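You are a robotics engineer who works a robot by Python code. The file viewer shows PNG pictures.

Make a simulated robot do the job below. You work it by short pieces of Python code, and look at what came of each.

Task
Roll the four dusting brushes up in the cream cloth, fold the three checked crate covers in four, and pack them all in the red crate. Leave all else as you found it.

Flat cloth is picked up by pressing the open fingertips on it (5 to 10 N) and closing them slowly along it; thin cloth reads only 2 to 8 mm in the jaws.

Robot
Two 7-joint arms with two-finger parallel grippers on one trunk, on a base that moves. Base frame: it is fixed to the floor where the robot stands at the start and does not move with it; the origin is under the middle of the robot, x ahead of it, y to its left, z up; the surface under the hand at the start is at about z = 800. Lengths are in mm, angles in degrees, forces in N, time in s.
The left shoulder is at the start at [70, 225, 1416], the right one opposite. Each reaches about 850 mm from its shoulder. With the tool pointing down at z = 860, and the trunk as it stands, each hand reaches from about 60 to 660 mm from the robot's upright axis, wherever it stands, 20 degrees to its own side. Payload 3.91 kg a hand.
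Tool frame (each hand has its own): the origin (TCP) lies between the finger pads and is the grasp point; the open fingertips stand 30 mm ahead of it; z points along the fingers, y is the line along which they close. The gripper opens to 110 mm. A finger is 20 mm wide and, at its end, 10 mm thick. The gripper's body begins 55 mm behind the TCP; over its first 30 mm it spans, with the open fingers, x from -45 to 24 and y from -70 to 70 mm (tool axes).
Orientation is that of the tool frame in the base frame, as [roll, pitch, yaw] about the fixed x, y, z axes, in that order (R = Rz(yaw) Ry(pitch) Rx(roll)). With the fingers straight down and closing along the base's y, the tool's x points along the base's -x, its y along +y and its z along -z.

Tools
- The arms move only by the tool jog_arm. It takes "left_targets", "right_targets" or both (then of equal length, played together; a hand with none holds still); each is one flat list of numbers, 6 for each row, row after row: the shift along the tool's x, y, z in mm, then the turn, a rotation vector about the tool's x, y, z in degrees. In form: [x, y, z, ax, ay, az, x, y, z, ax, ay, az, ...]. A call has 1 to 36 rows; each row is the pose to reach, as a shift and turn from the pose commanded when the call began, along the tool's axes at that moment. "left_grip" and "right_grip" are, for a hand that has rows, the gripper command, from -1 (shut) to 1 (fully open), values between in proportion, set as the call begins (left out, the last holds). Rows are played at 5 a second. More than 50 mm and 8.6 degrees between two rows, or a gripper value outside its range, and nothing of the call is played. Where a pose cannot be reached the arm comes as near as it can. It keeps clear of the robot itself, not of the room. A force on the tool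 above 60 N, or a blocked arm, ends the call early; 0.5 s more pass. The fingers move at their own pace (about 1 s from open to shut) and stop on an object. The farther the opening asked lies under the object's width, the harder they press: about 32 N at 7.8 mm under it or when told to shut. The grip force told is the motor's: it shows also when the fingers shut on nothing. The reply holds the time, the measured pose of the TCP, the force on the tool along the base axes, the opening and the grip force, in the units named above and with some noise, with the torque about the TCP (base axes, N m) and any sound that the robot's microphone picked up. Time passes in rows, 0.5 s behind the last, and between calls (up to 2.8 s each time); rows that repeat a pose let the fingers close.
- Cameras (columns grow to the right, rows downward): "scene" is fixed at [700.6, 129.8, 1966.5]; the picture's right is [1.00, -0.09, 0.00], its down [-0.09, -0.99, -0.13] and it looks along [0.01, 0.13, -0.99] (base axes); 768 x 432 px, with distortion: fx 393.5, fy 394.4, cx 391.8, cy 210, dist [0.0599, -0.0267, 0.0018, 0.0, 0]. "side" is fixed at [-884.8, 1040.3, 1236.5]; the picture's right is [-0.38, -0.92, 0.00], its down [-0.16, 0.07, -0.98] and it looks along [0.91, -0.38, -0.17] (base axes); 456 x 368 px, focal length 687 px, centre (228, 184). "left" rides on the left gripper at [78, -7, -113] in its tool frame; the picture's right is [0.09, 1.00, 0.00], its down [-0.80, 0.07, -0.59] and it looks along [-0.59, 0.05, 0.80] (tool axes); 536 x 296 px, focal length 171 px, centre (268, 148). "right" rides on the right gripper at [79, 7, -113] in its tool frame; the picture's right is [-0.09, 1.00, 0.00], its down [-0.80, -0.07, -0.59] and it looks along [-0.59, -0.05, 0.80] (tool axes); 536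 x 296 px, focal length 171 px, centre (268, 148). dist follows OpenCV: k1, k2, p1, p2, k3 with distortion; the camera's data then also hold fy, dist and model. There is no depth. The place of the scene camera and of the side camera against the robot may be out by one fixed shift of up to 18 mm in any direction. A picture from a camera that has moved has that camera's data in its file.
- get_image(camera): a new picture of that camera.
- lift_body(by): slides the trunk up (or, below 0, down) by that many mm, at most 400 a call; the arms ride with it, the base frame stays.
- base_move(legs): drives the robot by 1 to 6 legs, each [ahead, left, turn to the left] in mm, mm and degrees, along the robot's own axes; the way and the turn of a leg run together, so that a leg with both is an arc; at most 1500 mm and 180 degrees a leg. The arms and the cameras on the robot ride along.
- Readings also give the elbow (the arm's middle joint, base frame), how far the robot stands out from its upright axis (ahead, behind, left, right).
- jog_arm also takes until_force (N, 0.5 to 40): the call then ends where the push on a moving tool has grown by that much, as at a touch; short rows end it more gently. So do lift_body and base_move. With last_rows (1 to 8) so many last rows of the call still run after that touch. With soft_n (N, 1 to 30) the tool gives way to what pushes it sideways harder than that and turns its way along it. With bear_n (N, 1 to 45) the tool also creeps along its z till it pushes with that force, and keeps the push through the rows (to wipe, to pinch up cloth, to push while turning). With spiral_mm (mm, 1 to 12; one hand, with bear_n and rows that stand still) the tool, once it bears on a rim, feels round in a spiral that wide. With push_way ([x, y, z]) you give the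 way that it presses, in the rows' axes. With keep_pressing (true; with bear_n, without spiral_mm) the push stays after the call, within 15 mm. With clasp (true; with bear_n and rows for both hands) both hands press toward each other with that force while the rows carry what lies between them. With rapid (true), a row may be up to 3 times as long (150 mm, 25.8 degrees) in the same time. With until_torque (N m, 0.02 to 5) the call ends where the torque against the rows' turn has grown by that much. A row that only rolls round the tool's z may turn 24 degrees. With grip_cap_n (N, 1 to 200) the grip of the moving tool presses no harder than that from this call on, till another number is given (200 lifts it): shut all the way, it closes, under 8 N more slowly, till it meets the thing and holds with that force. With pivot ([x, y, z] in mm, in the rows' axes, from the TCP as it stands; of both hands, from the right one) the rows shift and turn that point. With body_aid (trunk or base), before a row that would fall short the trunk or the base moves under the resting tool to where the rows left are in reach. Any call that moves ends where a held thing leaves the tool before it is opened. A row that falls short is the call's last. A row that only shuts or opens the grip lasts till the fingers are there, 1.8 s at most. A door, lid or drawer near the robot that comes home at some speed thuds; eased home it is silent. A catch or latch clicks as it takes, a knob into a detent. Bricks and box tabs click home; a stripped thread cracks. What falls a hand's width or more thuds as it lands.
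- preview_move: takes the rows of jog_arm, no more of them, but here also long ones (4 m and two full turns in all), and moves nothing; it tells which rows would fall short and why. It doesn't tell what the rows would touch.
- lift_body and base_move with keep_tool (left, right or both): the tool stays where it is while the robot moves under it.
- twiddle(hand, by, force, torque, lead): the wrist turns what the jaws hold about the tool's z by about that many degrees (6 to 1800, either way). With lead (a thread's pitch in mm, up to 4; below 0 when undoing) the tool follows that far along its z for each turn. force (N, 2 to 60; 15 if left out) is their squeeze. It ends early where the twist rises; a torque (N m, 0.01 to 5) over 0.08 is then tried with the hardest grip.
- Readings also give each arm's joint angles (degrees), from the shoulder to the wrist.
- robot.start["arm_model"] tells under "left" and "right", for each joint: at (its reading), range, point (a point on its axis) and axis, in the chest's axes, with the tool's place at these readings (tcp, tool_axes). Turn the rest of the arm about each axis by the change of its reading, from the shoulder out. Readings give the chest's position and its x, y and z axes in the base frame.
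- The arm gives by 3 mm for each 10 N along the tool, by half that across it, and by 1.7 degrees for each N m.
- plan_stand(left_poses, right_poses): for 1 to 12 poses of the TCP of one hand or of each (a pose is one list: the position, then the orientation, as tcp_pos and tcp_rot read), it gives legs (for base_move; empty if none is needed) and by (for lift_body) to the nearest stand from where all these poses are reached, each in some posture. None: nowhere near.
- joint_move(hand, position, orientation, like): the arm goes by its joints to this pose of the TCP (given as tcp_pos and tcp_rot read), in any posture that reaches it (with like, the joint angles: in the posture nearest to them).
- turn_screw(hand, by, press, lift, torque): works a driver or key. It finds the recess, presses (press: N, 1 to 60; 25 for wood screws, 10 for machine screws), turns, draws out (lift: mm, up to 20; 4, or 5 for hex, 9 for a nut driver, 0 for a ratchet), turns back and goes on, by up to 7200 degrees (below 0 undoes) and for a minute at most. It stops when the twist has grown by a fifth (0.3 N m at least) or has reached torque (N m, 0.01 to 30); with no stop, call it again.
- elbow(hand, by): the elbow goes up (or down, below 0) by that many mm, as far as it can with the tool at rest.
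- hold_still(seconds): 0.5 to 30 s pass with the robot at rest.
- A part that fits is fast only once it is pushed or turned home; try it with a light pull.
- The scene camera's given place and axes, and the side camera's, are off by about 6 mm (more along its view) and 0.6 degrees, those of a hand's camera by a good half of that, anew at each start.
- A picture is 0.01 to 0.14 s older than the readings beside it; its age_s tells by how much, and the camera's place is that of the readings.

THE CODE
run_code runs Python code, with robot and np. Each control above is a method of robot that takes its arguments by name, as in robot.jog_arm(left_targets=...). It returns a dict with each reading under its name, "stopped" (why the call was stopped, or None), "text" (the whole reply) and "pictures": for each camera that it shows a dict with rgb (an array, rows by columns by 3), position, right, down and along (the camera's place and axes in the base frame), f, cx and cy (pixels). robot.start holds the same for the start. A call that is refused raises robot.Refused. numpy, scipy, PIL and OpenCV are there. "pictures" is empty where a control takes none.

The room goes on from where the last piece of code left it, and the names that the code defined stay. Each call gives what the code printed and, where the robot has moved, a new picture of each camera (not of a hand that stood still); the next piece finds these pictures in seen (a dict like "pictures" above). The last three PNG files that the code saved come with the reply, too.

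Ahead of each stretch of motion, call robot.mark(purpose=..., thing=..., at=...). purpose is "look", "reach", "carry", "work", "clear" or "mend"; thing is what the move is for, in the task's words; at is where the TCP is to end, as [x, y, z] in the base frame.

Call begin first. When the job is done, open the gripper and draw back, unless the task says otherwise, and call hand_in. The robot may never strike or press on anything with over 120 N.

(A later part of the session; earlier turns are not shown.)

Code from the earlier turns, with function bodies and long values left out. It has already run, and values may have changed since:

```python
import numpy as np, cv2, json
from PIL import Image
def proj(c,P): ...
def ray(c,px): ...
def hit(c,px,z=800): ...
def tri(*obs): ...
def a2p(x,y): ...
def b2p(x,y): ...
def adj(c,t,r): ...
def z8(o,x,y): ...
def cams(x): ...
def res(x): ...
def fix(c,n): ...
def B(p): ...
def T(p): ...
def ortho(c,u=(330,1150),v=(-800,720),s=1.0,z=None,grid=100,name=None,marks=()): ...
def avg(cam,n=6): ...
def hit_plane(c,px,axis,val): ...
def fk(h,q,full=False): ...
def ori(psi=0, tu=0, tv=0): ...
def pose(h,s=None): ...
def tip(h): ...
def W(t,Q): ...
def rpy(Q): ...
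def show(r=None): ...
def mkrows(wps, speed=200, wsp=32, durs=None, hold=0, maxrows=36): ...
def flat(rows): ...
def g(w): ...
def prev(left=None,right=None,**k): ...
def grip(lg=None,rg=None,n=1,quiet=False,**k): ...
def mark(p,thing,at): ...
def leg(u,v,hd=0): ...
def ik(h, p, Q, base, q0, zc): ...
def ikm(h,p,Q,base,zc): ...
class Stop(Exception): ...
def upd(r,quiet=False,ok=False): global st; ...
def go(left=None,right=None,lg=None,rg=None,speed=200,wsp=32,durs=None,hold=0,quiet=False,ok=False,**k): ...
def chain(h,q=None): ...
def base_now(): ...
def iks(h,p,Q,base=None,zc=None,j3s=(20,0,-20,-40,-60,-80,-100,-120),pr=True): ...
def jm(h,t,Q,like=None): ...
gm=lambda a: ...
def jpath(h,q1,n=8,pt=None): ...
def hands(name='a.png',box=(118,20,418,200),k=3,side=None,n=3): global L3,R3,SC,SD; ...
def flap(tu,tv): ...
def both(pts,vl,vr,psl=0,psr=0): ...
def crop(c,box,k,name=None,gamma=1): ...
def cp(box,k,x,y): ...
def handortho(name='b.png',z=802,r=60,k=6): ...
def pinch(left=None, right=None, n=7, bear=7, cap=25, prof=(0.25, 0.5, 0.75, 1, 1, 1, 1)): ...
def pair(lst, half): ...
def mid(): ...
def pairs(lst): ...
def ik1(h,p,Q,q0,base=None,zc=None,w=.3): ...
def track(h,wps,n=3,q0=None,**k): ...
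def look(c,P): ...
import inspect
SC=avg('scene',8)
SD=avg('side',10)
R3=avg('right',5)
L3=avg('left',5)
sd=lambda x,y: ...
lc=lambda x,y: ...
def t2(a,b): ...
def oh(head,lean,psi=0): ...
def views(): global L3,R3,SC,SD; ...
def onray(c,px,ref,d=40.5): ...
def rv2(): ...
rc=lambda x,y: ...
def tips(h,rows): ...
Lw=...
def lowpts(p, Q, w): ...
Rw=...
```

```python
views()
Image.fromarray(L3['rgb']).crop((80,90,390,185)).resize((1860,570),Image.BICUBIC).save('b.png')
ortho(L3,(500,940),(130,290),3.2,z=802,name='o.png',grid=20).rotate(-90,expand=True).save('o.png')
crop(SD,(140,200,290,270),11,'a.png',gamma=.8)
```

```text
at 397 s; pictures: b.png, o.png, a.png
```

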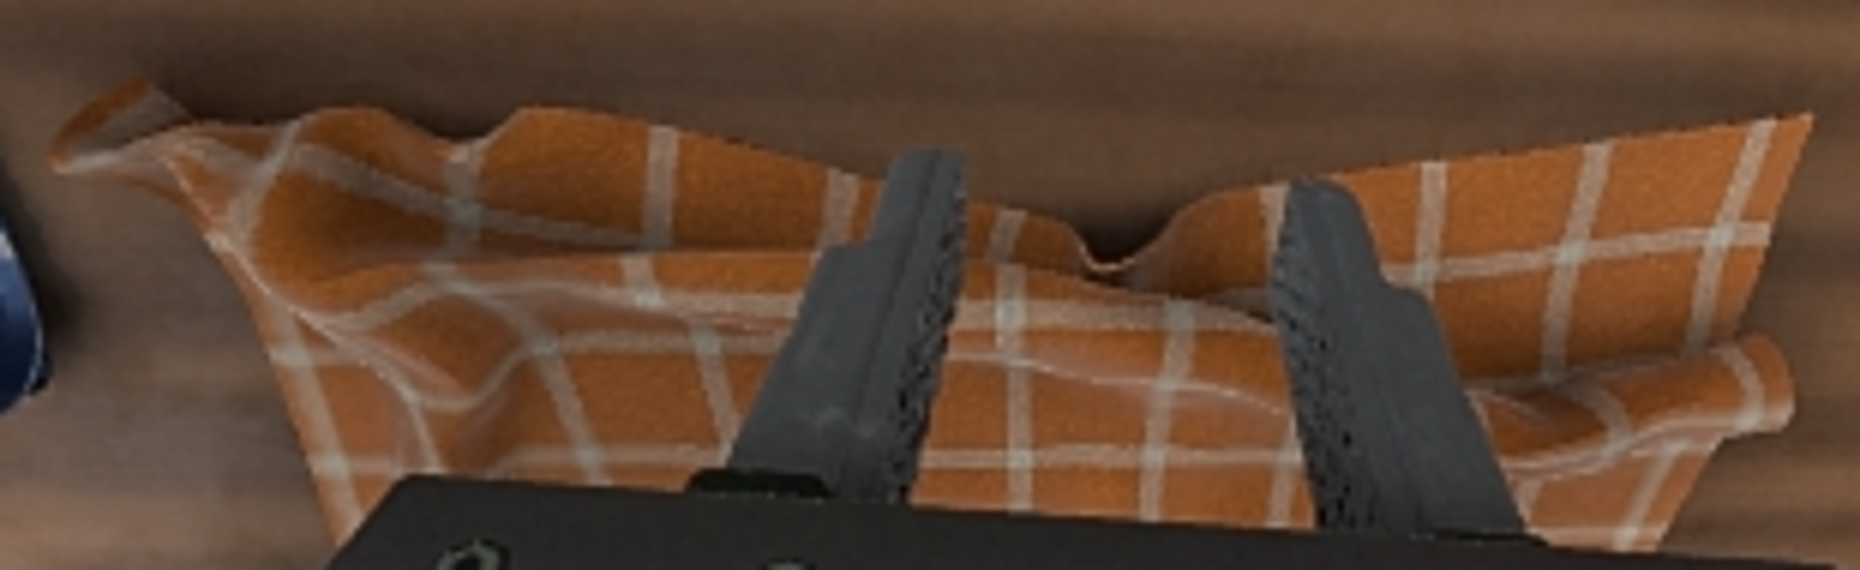

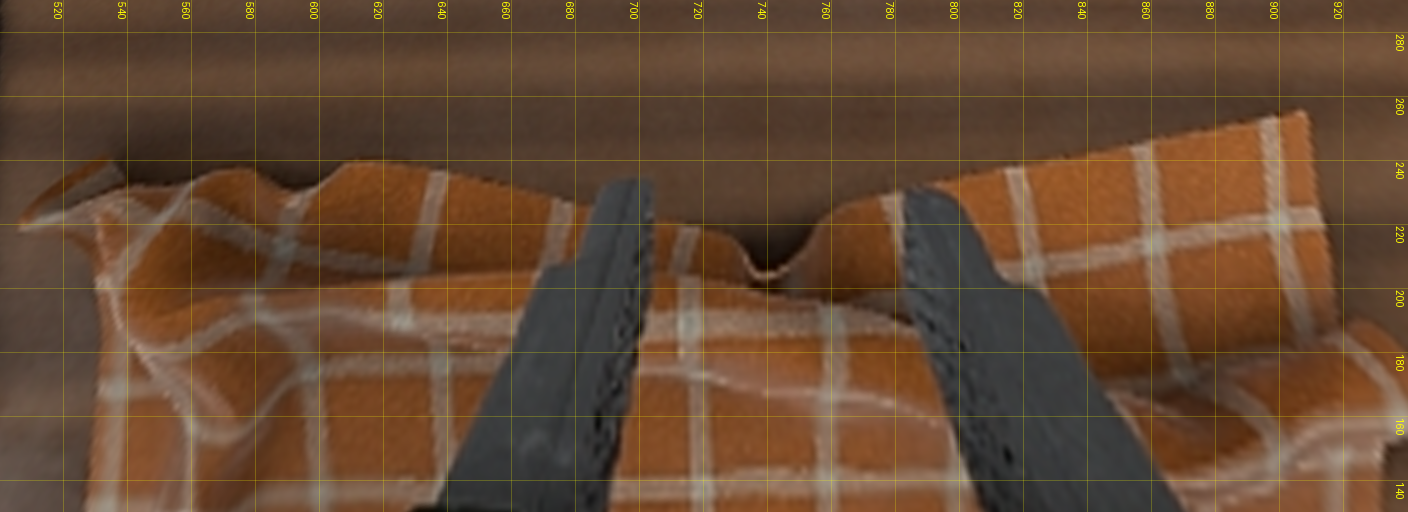

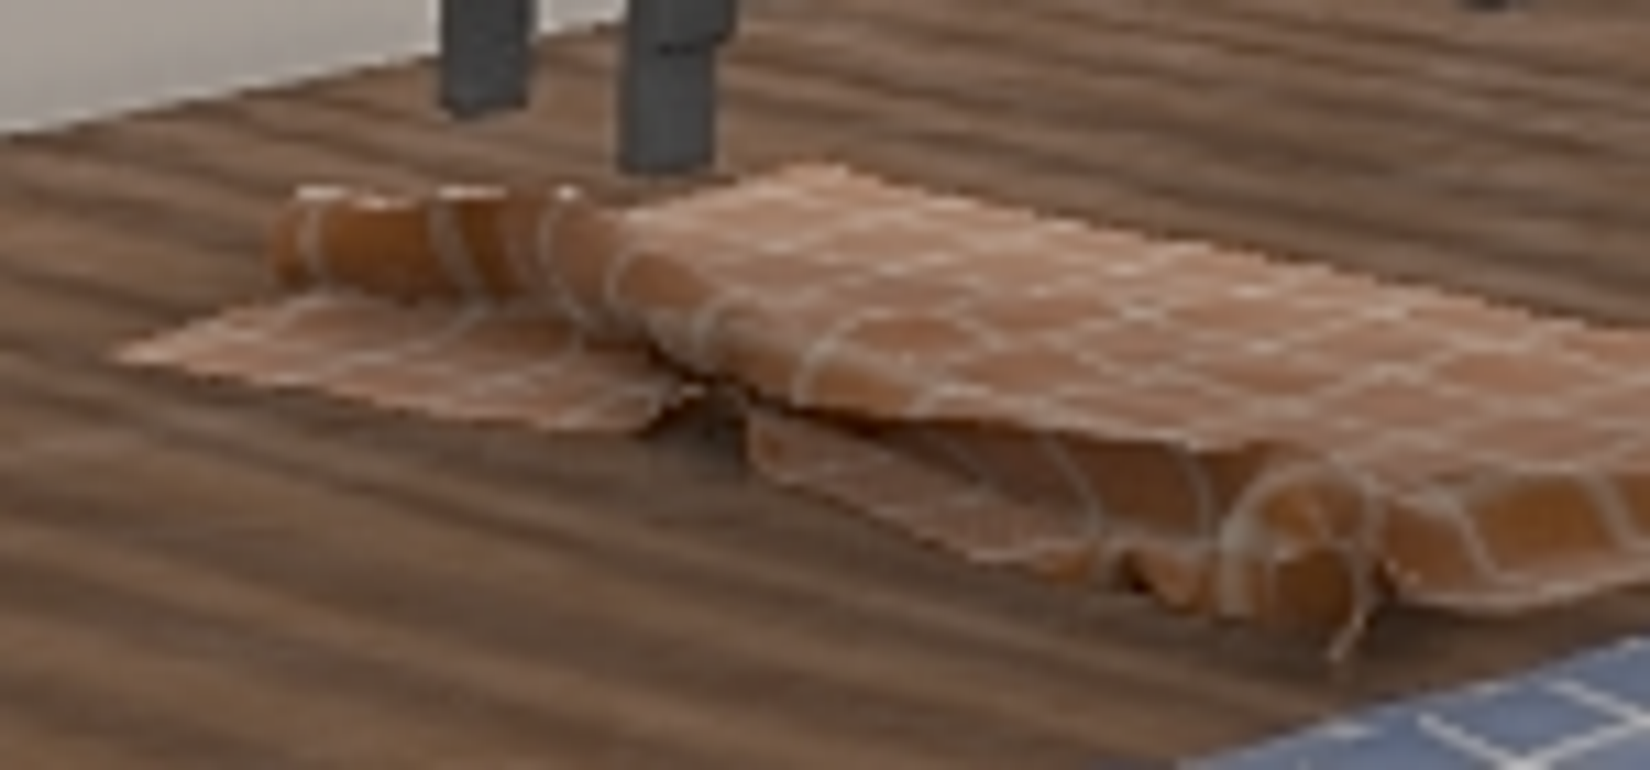

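```python
ortho(R3,(500,940),(-50,90),3.2,z=802,grid=20).rotate(-90,expand=True).save('o.png')
Q=ori(-90,0,-30);print(Q.round(2))
t=np.array([730,213,806.]);print([ (t+Q[:,0]*s).round(1) for s in (-10,10)])
track('left',[W((730,240,850),ori(-90,0,-28)),W((730,212,806),ori(-90,0,-30)),W((730,280,806),ori(-90,0,-30))],1)
track('right',[W((728,7,800),ori(90,0,0))],1)
```

```text
[[-0.   1.   0. ]
 [ 0.9  0.  -0.5]
 [-0.5 -0.  -0.9]]
[array([730. , 204.3, 811. ]), array([730. , 221.7, 801. ])]
l [ 14 -20  35  75 -46 -90 -73] 0.0 [ 410.  248. 1116.]
l [ 13 -16  29  65 -41 -80 -75] 0.0 [ 408.  265. 1110.]
l [ 17 -13  39  63 -46 -84 -79] 0.0 [ 425.  286. 1111.]
r [  8  -3 -16  72   5 -81 -78] 0.0 [ 389.  -89. 1094.]
at 397 s; pictures: o.png
```

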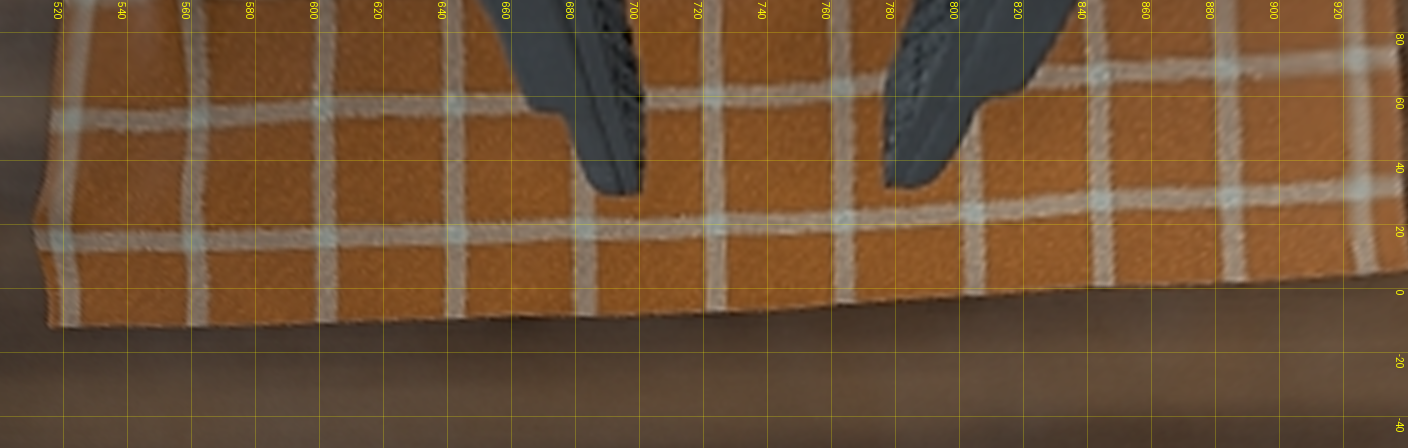

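```python
Lw=[W((731,252,842),ori(-90,1,-17)),W((730,238,811),ori(-90,0,-26)),W((730,212,808.5),ori(-90,0,-26)),W((730,209,804.3),ori(-90,0,-26))]
Rw=[W((732,5.5,845),ori(90,1)),W((733,5.5,818),ori(90,0)),W((733,5.5,805),ori(90,0)),W((733,5.5,799.8),ori(90,0))]
mark('reach','orange checked crate cover',(730,209,805))
go(left=Lw,right=Rw,lg=96,rg=46,durs=[.8,.6,.6,.4])
views();Image.fromarray(L3['rgb']).crop((40,50,500,190)).resize((1840,560),Image.BICUBIC).save('b.png')
crop(SD,(140,190,290,270),10,'a.png',gamma=.8)
```

```text
left tip [730.7 210.2 806.7] z [  0 -44 -90] x [  0  90 -44] w 96.4 gf 0.0 F [3.3 2.8 9.5] q [ 13  -7  15  64 -58 -71 -47] elb [ 411.  313. 1101.]
right tip [732.7   6.  801.6] z [   0    0 -100] x [   1 -100    0] w 45.1 gf 0.0 F [-0.2 -0.7  5.6] q [  8  -3 -15  73   4 -82 -79] elb [ 389.  -86. 1095.]
t 400.1 base [254.7 115.2] 0.5 chest z 1388.4 stopped None
["left joints allow a turn about the tool's z of: [230.0, -10.0]", "right joints allow a turn about the tool's z of: [50.0, -240.0]", 'stops so far: 4']
at 400 s; pictures: scene, right, left, side, b.png, a.png
```

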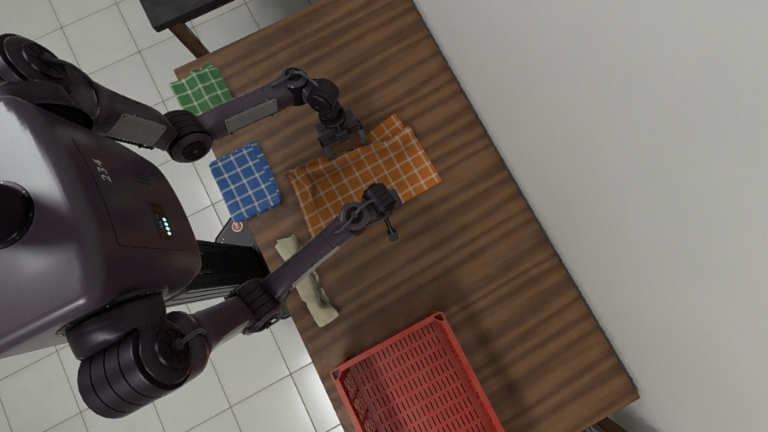

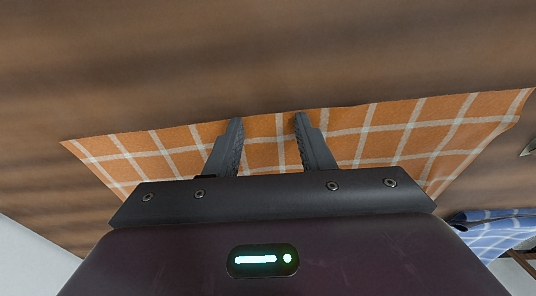

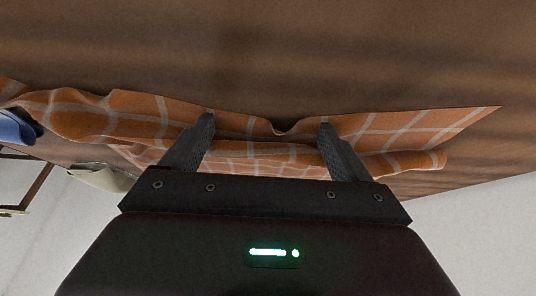

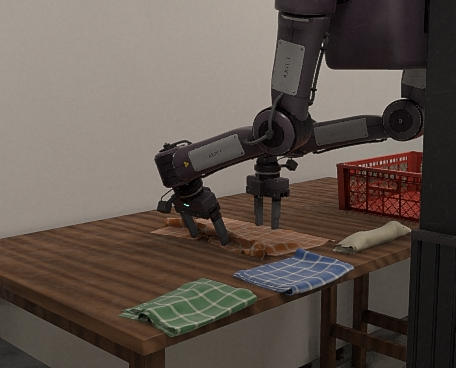

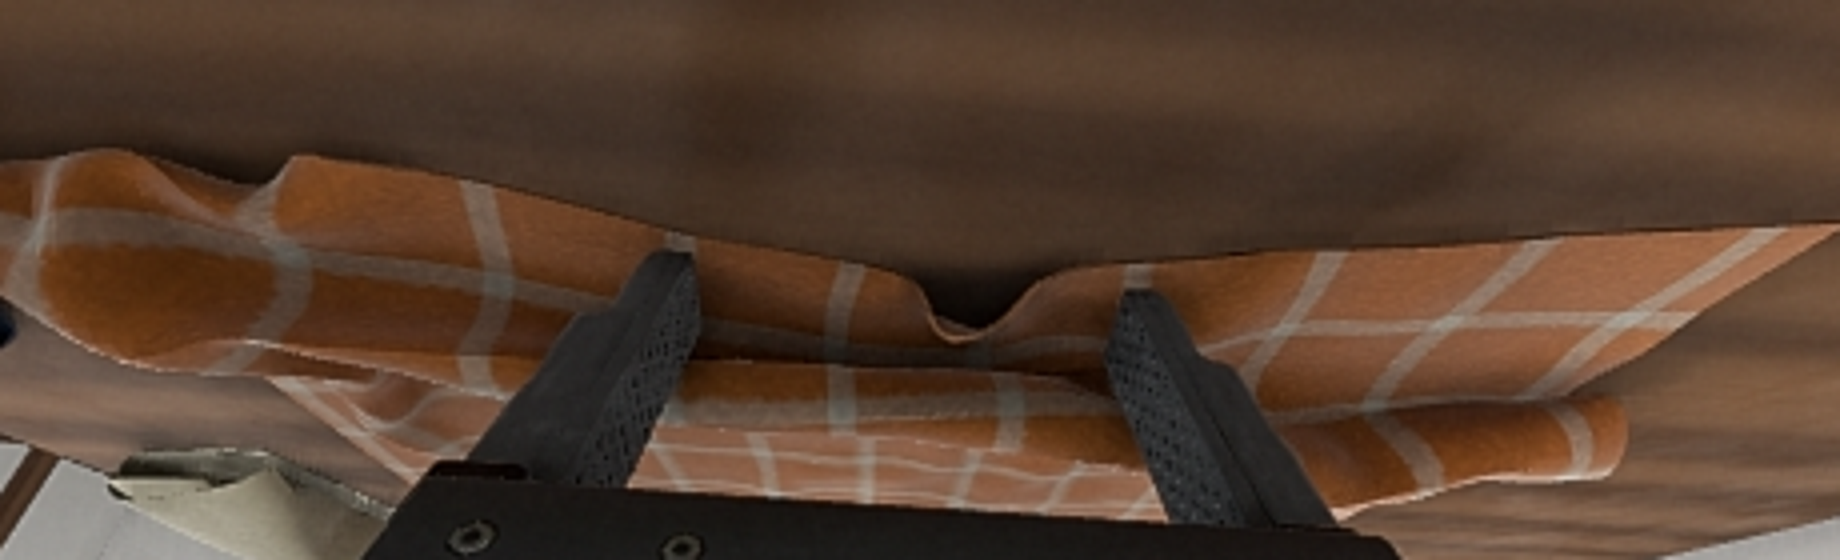

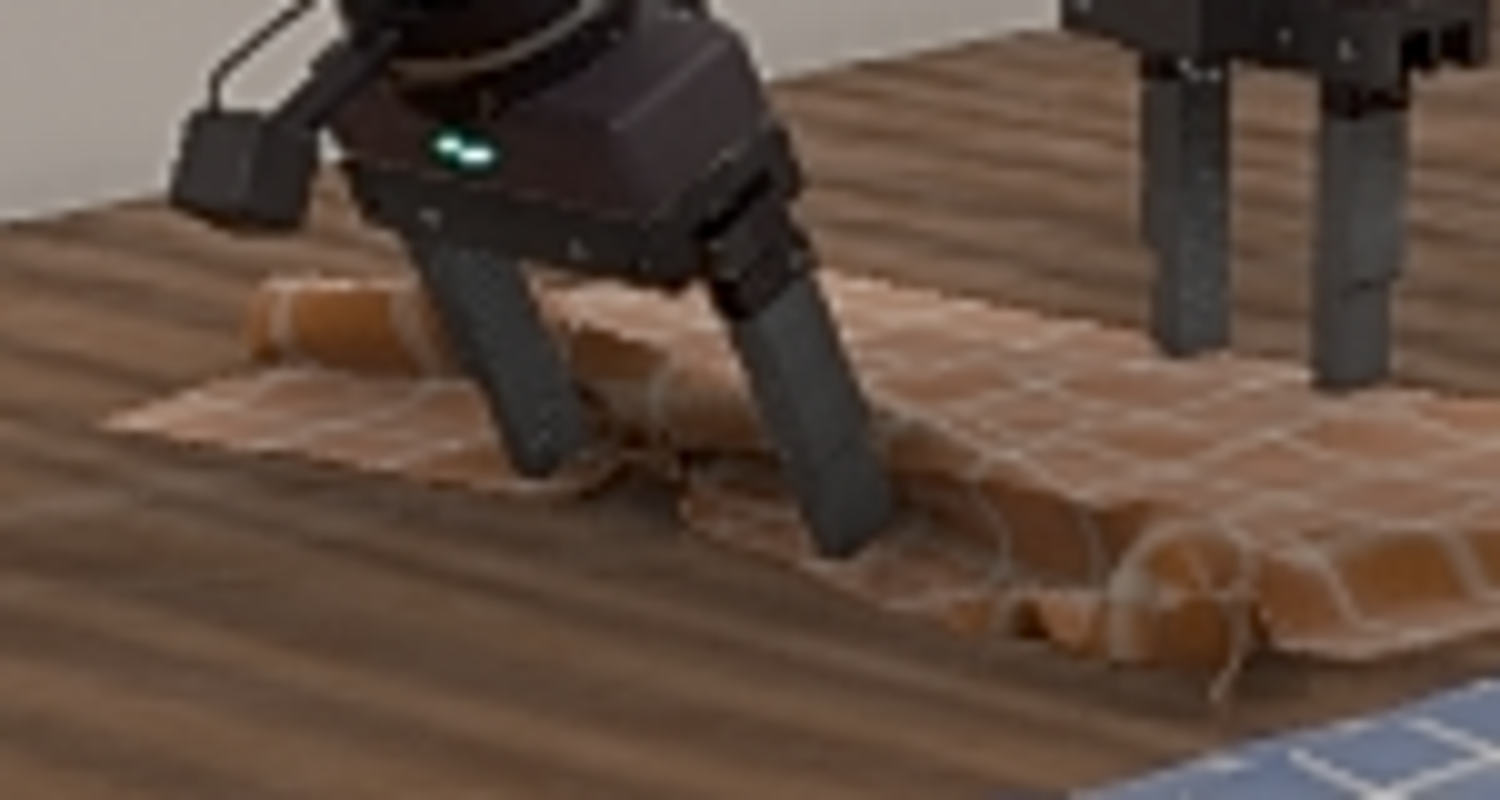

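```python
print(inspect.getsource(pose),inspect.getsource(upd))
d=np.array([0,69,0.])@pose('left')[1]
mark('work','orange checked crate cover',(730,279,805))
upd(robot.jog_arm(left_targets=[float(round(x,2)) for f in (.08,.22,.4,.58,.76,.9,1) for x in np.r_[d*f,0,0,0]],left_grip=g(108),bear_n=7))
views();Image.fromarray(L3['rgb']).crop((20,50,520,190)).resize((1750,490),Image.BICUBIC).save('b.png')
crop(SD,(120,190,330,270),8,'a.png',gamma=.8)
ortho(SC,(450,1050),(-120,380),1.8,name='o.png')
```

```text
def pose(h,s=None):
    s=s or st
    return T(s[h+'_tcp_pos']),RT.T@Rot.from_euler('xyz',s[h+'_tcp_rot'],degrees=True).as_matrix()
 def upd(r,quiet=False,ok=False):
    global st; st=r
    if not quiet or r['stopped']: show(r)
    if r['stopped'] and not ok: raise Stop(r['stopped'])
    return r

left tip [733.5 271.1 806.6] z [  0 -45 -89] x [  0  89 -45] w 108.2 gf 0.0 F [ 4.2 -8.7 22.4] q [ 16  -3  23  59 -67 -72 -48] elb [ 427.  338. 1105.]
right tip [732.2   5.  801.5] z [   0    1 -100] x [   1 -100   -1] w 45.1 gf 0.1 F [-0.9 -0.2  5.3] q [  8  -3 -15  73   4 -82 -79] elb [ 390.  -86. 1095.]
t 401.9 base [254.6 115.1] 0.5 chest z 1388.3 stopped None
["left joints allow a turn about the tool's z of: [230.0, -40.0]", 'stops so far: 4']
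at 402 s; pictures: scene, left, side, b.png, a.png, o.png
```

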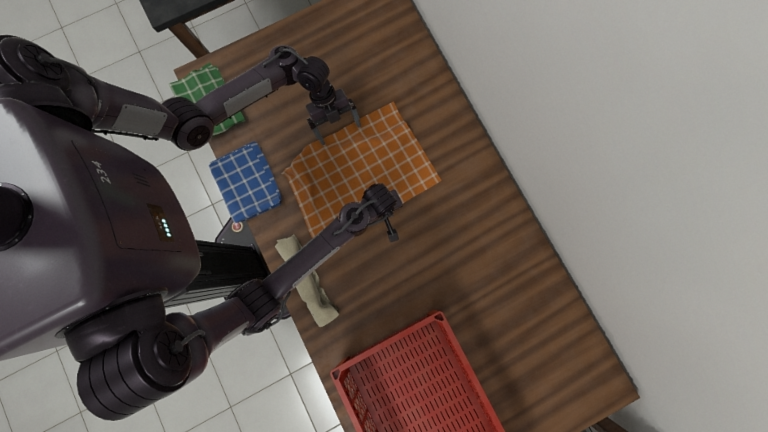

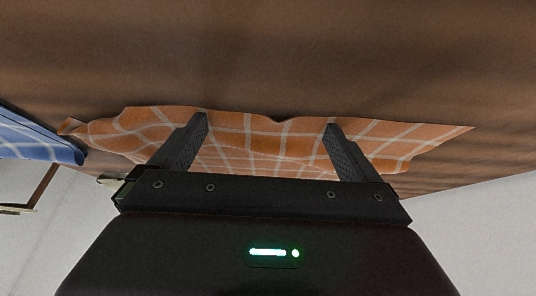

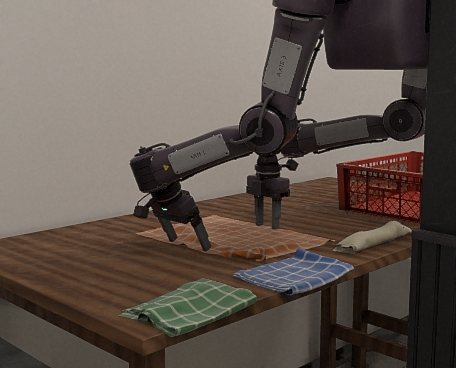

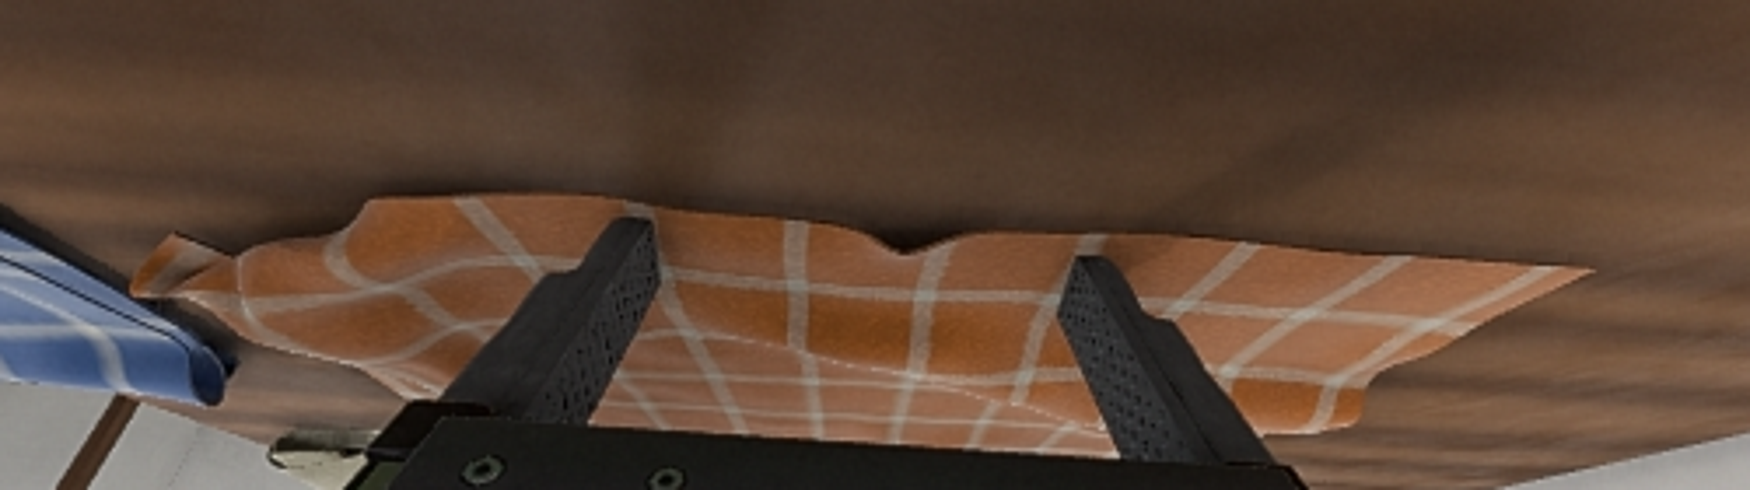

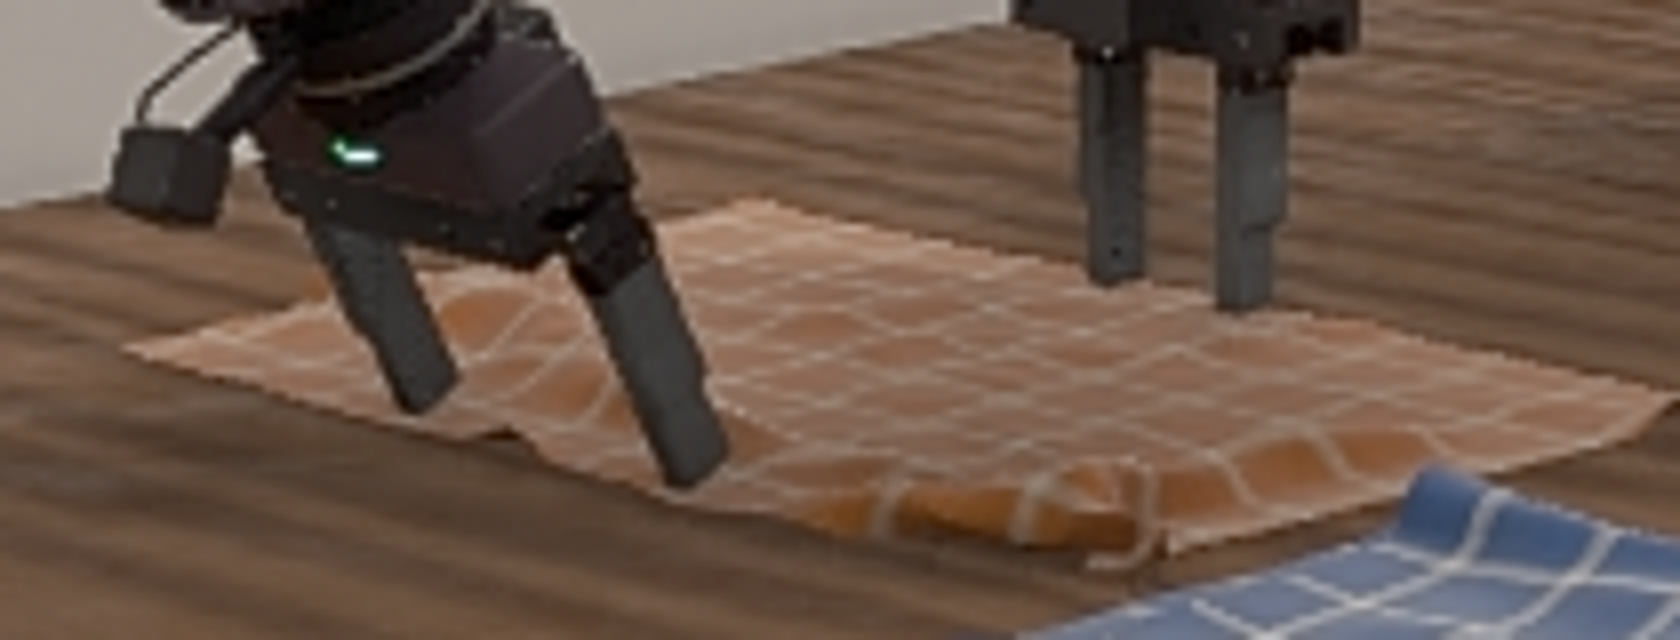

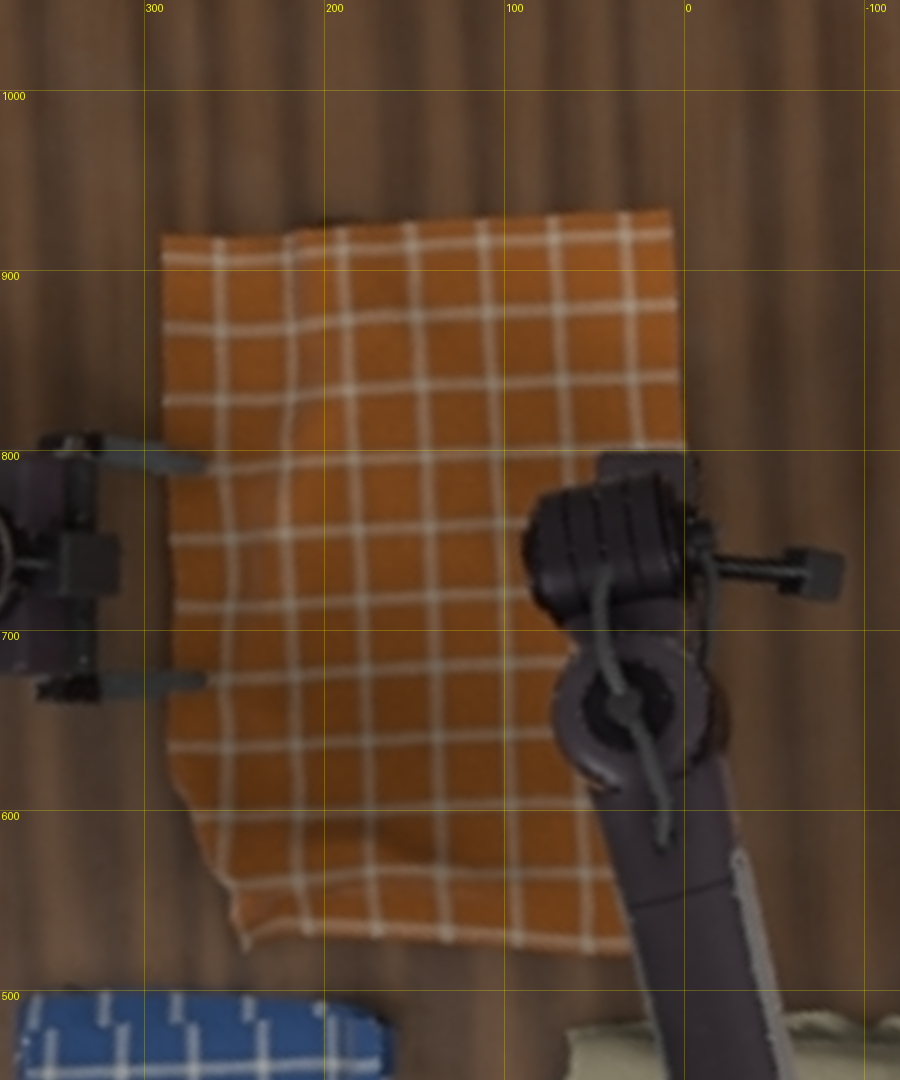

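```python
for x,y in [(795,222),(940,238),(640,203),(1095,235),(720,215),(1020,234)]:
    print(T(hit(L3,(20+x/3.5,50+y/3.5),802)).round(1))
mark('reach','orange checked crate cover',(722,271,812))
go(left=[W((732,274,826),ori(-90,0,-20)),W((724,272,820),ori(-90,0,0))],lg=46,durs=[.45,.65])
views();handortho('b.png',802,70,5)
```

```text
[713.3 280.1 802. ]
[751.7 278.1 802. ]
[674.4 282.8 802. ]
[791.3 284.5 802. ]
[694.1 280.5 802. ]
[772.1 282.5 802. ]
left tip [721.2 274.9 810.9] z [   0    1 -100] x [  0 100   1] w 46.2 gf 0.0 F [ 2.9 -1.4 -0.6] q [ 10   6 -10  75 -46 -81 -36] elb [ 397.  368. 1097.]
right tip [733.4   6.2 801.6] z [   0    1 -100] x [   1 -100   -1] w 45.1 gf 0.1 F [-0.1  0.2  4.7] q [  8  -3 -15  74   4 -82 -79] elb [ 389.  -86. 1094.]
t 404.6 base [254.7 115.2] 0.5 chest z 1388.2 stopped None
["left joints allow a turn about the tool's z of: [240.0, -190.0]", 'stops so far: 4']
at 405 s; pictures: scene, left, side, b.png
```

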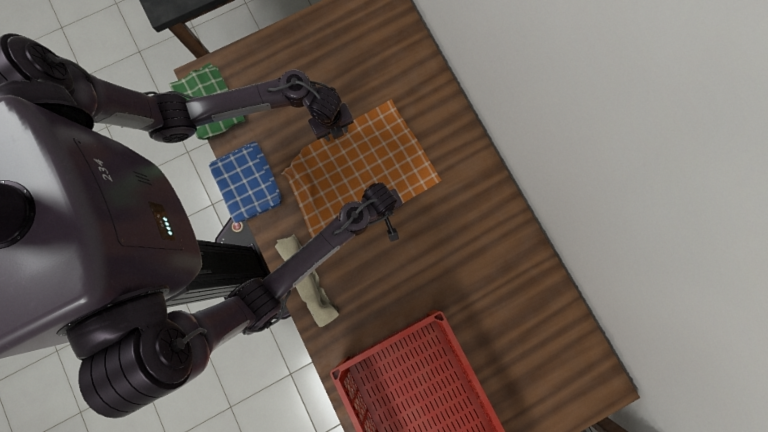

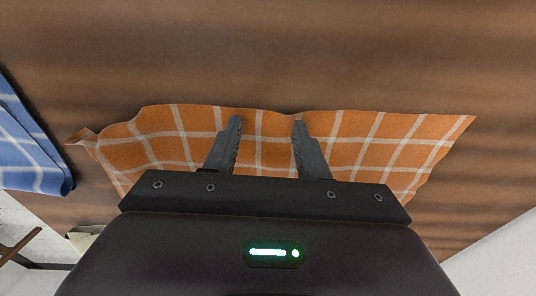

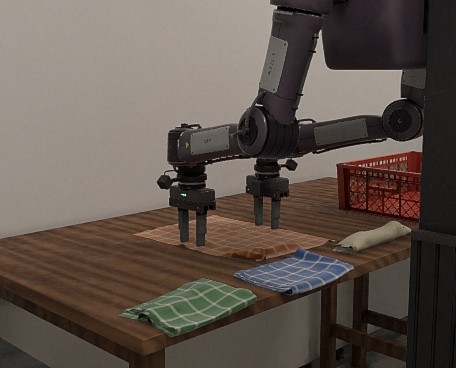

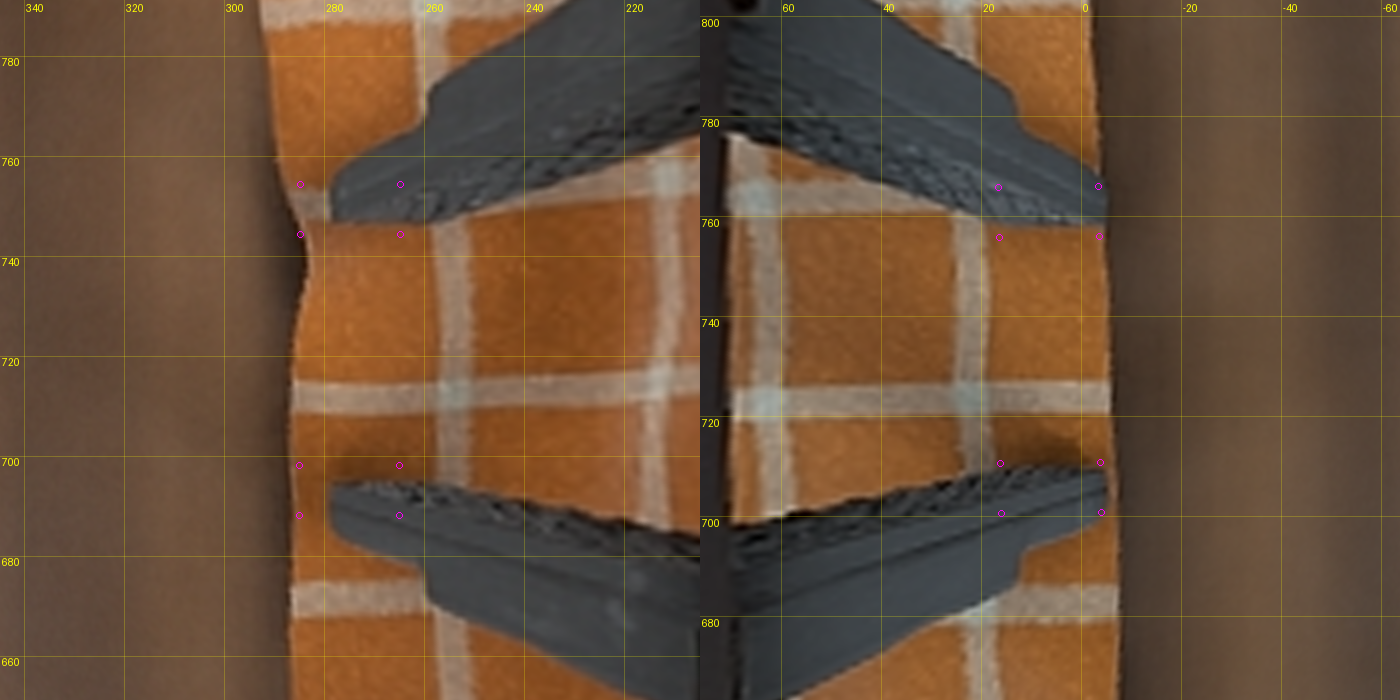

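```python
go(left=[W((721.5,274.5,799.8),ori(-90,0,0))],durs=[.5],quiet=True)
mark('work','orange checked crate cover',(727,140,801))
pinch(left=(0,0),right=(0,0),cap=32)
hands('h.png')
```

```text
left tip [721.8 273.5 802.5] z [   0    1 -100] x [  0 100   1] w 2.4 gf 24.7 F [ 1.3 -1.5  7.6] q [ 10   6 -12  73 -44 -78 -36] elb [ 400.  374. 1098.]
right tip [732.7   5.8 801.5] z [   0    1 -100] x [   0 -100   -1] w 2.4 gf 31.8 F [-1.7  0.4  6.6] q [  8  -3 -15  73   4 -81 -79] elb [ 389.  -85. 1095.]
t 409.5 base [254.7 115.2] 0.5 chest z 1388.3 stopped None
["left joints allow a turn about the tool's z of: [240.0, -170.0]", "right joints allow a turn about the tool's z of: [50.0, -240.0]", 'stops so far: 4']
at 410 s; pictures: scene, right, left, side, h.png
```

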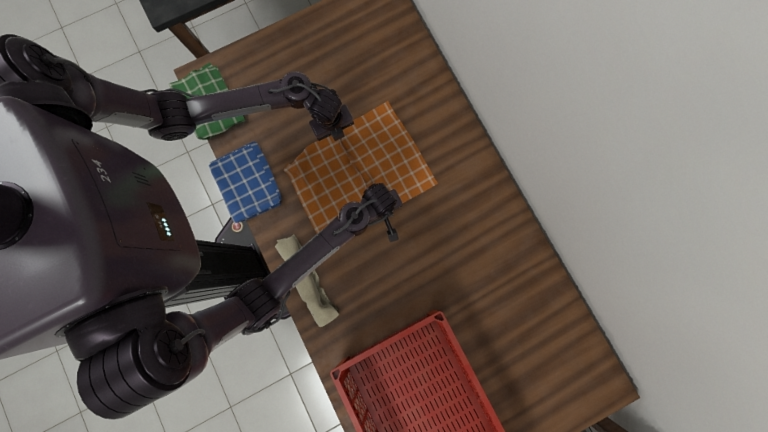

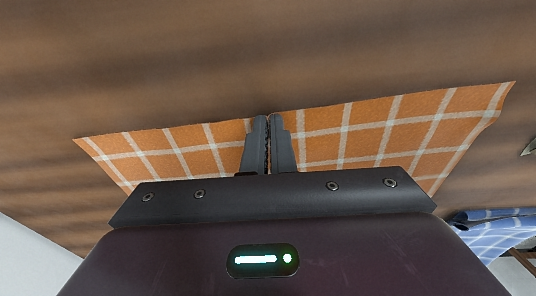

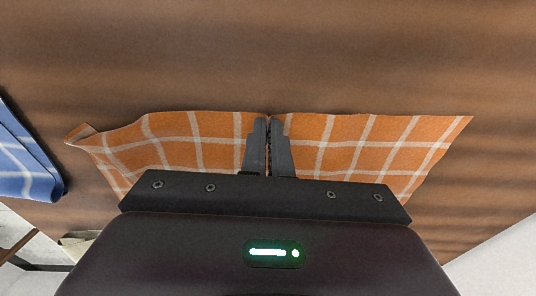

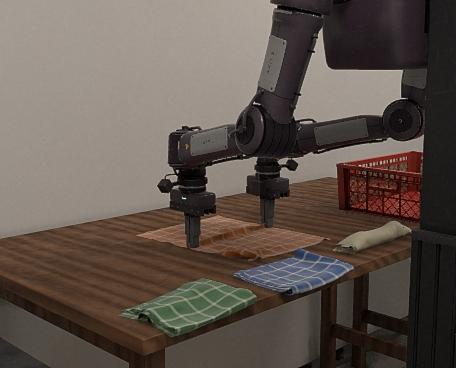

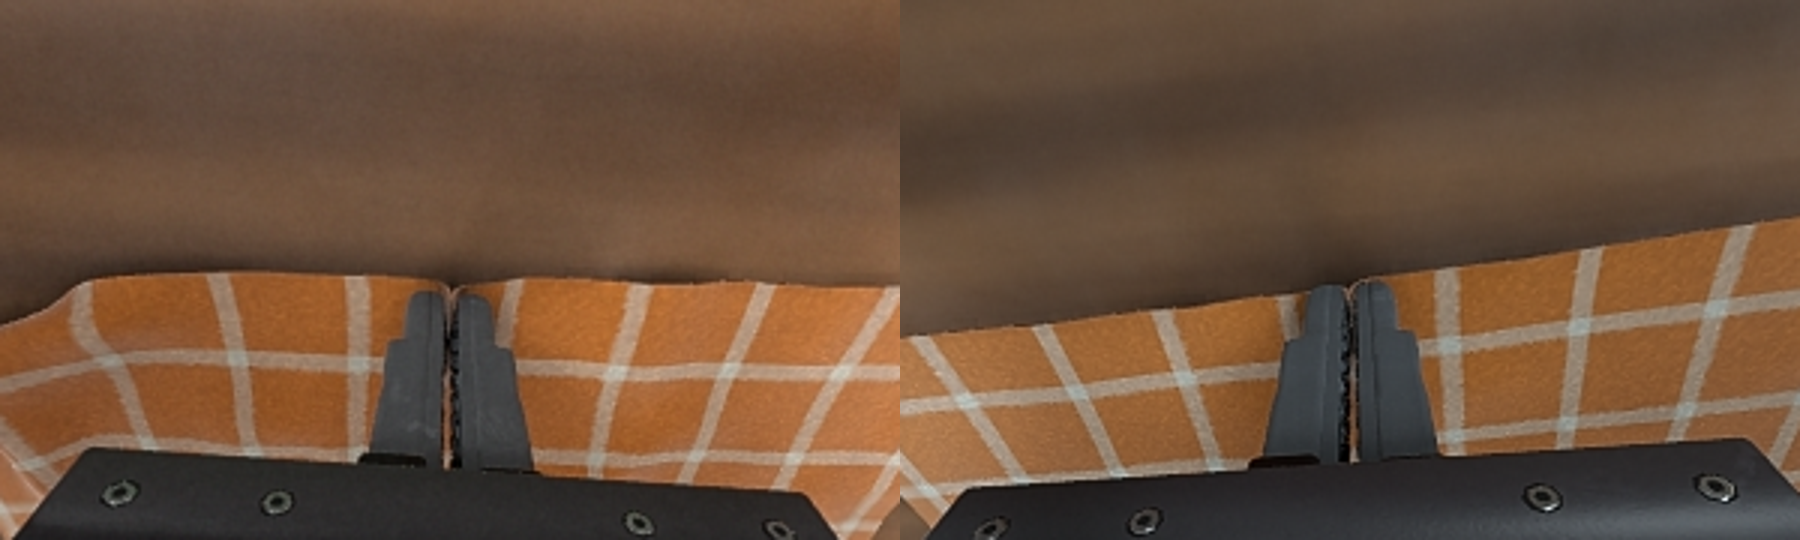

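```python
mark('work','orange checked crate cover',(828,140,1015))
Lw=[W((722.5,274,817),ori(-90,1)),W((740,275,887),ori(-90,13)),W((828,276,1017),ori(-90,32))]
Rw=[W((732,5.5,816),ori(90,1)),W((744,4,886),ori(90,13)),W((828,3,1016),ori(90,32))]
go(left=Lw,right=Rw,speed=[60,170,200])
views()
crop(SD,(120,110,300,260),8,'a.png',gamma=.8)
I=Image.new('RGB',(1800,700))
for i,c in enumerate((L3,R3)): I.paste(Image.fromarray(c['rgb']).crop((148,10,388,196)).resize((900,698),Image.BICUBIC),(i*900,0))
I.save('b.png')
```

```text
left tip [ 827.7  276.9 1013.9] z [ 53   0 -85] x [  0 100   0] w 2.4 gf 24.7 F [ 1.4 -2.4 -1.5] q [ 12  14 -13 104 -43 -78 -30] elb [ 405.  412. 1106.]
right tip [ 828.1    4.1 1014. ] z [ 53   0 -85] x [   0 -100    0] w 2.4 gf 32.3 F [ 1.4  1.5 -1.5] q [ 10  10 -26 105   8 -81 -70] elb [ 400. -151. 1099.]
t 411.9 base [254.7 115.2] 0.5 chest z 1388.2 stopped None
["left joints allow a turn about the tool's z of: [210.0, -210.0]", "right joints allow a turn about the tool's z of: [120.0, -250.0]", 'stops so far: 4']
at 414 s; pictures: scene, right, left, side, a.png, b.png
```

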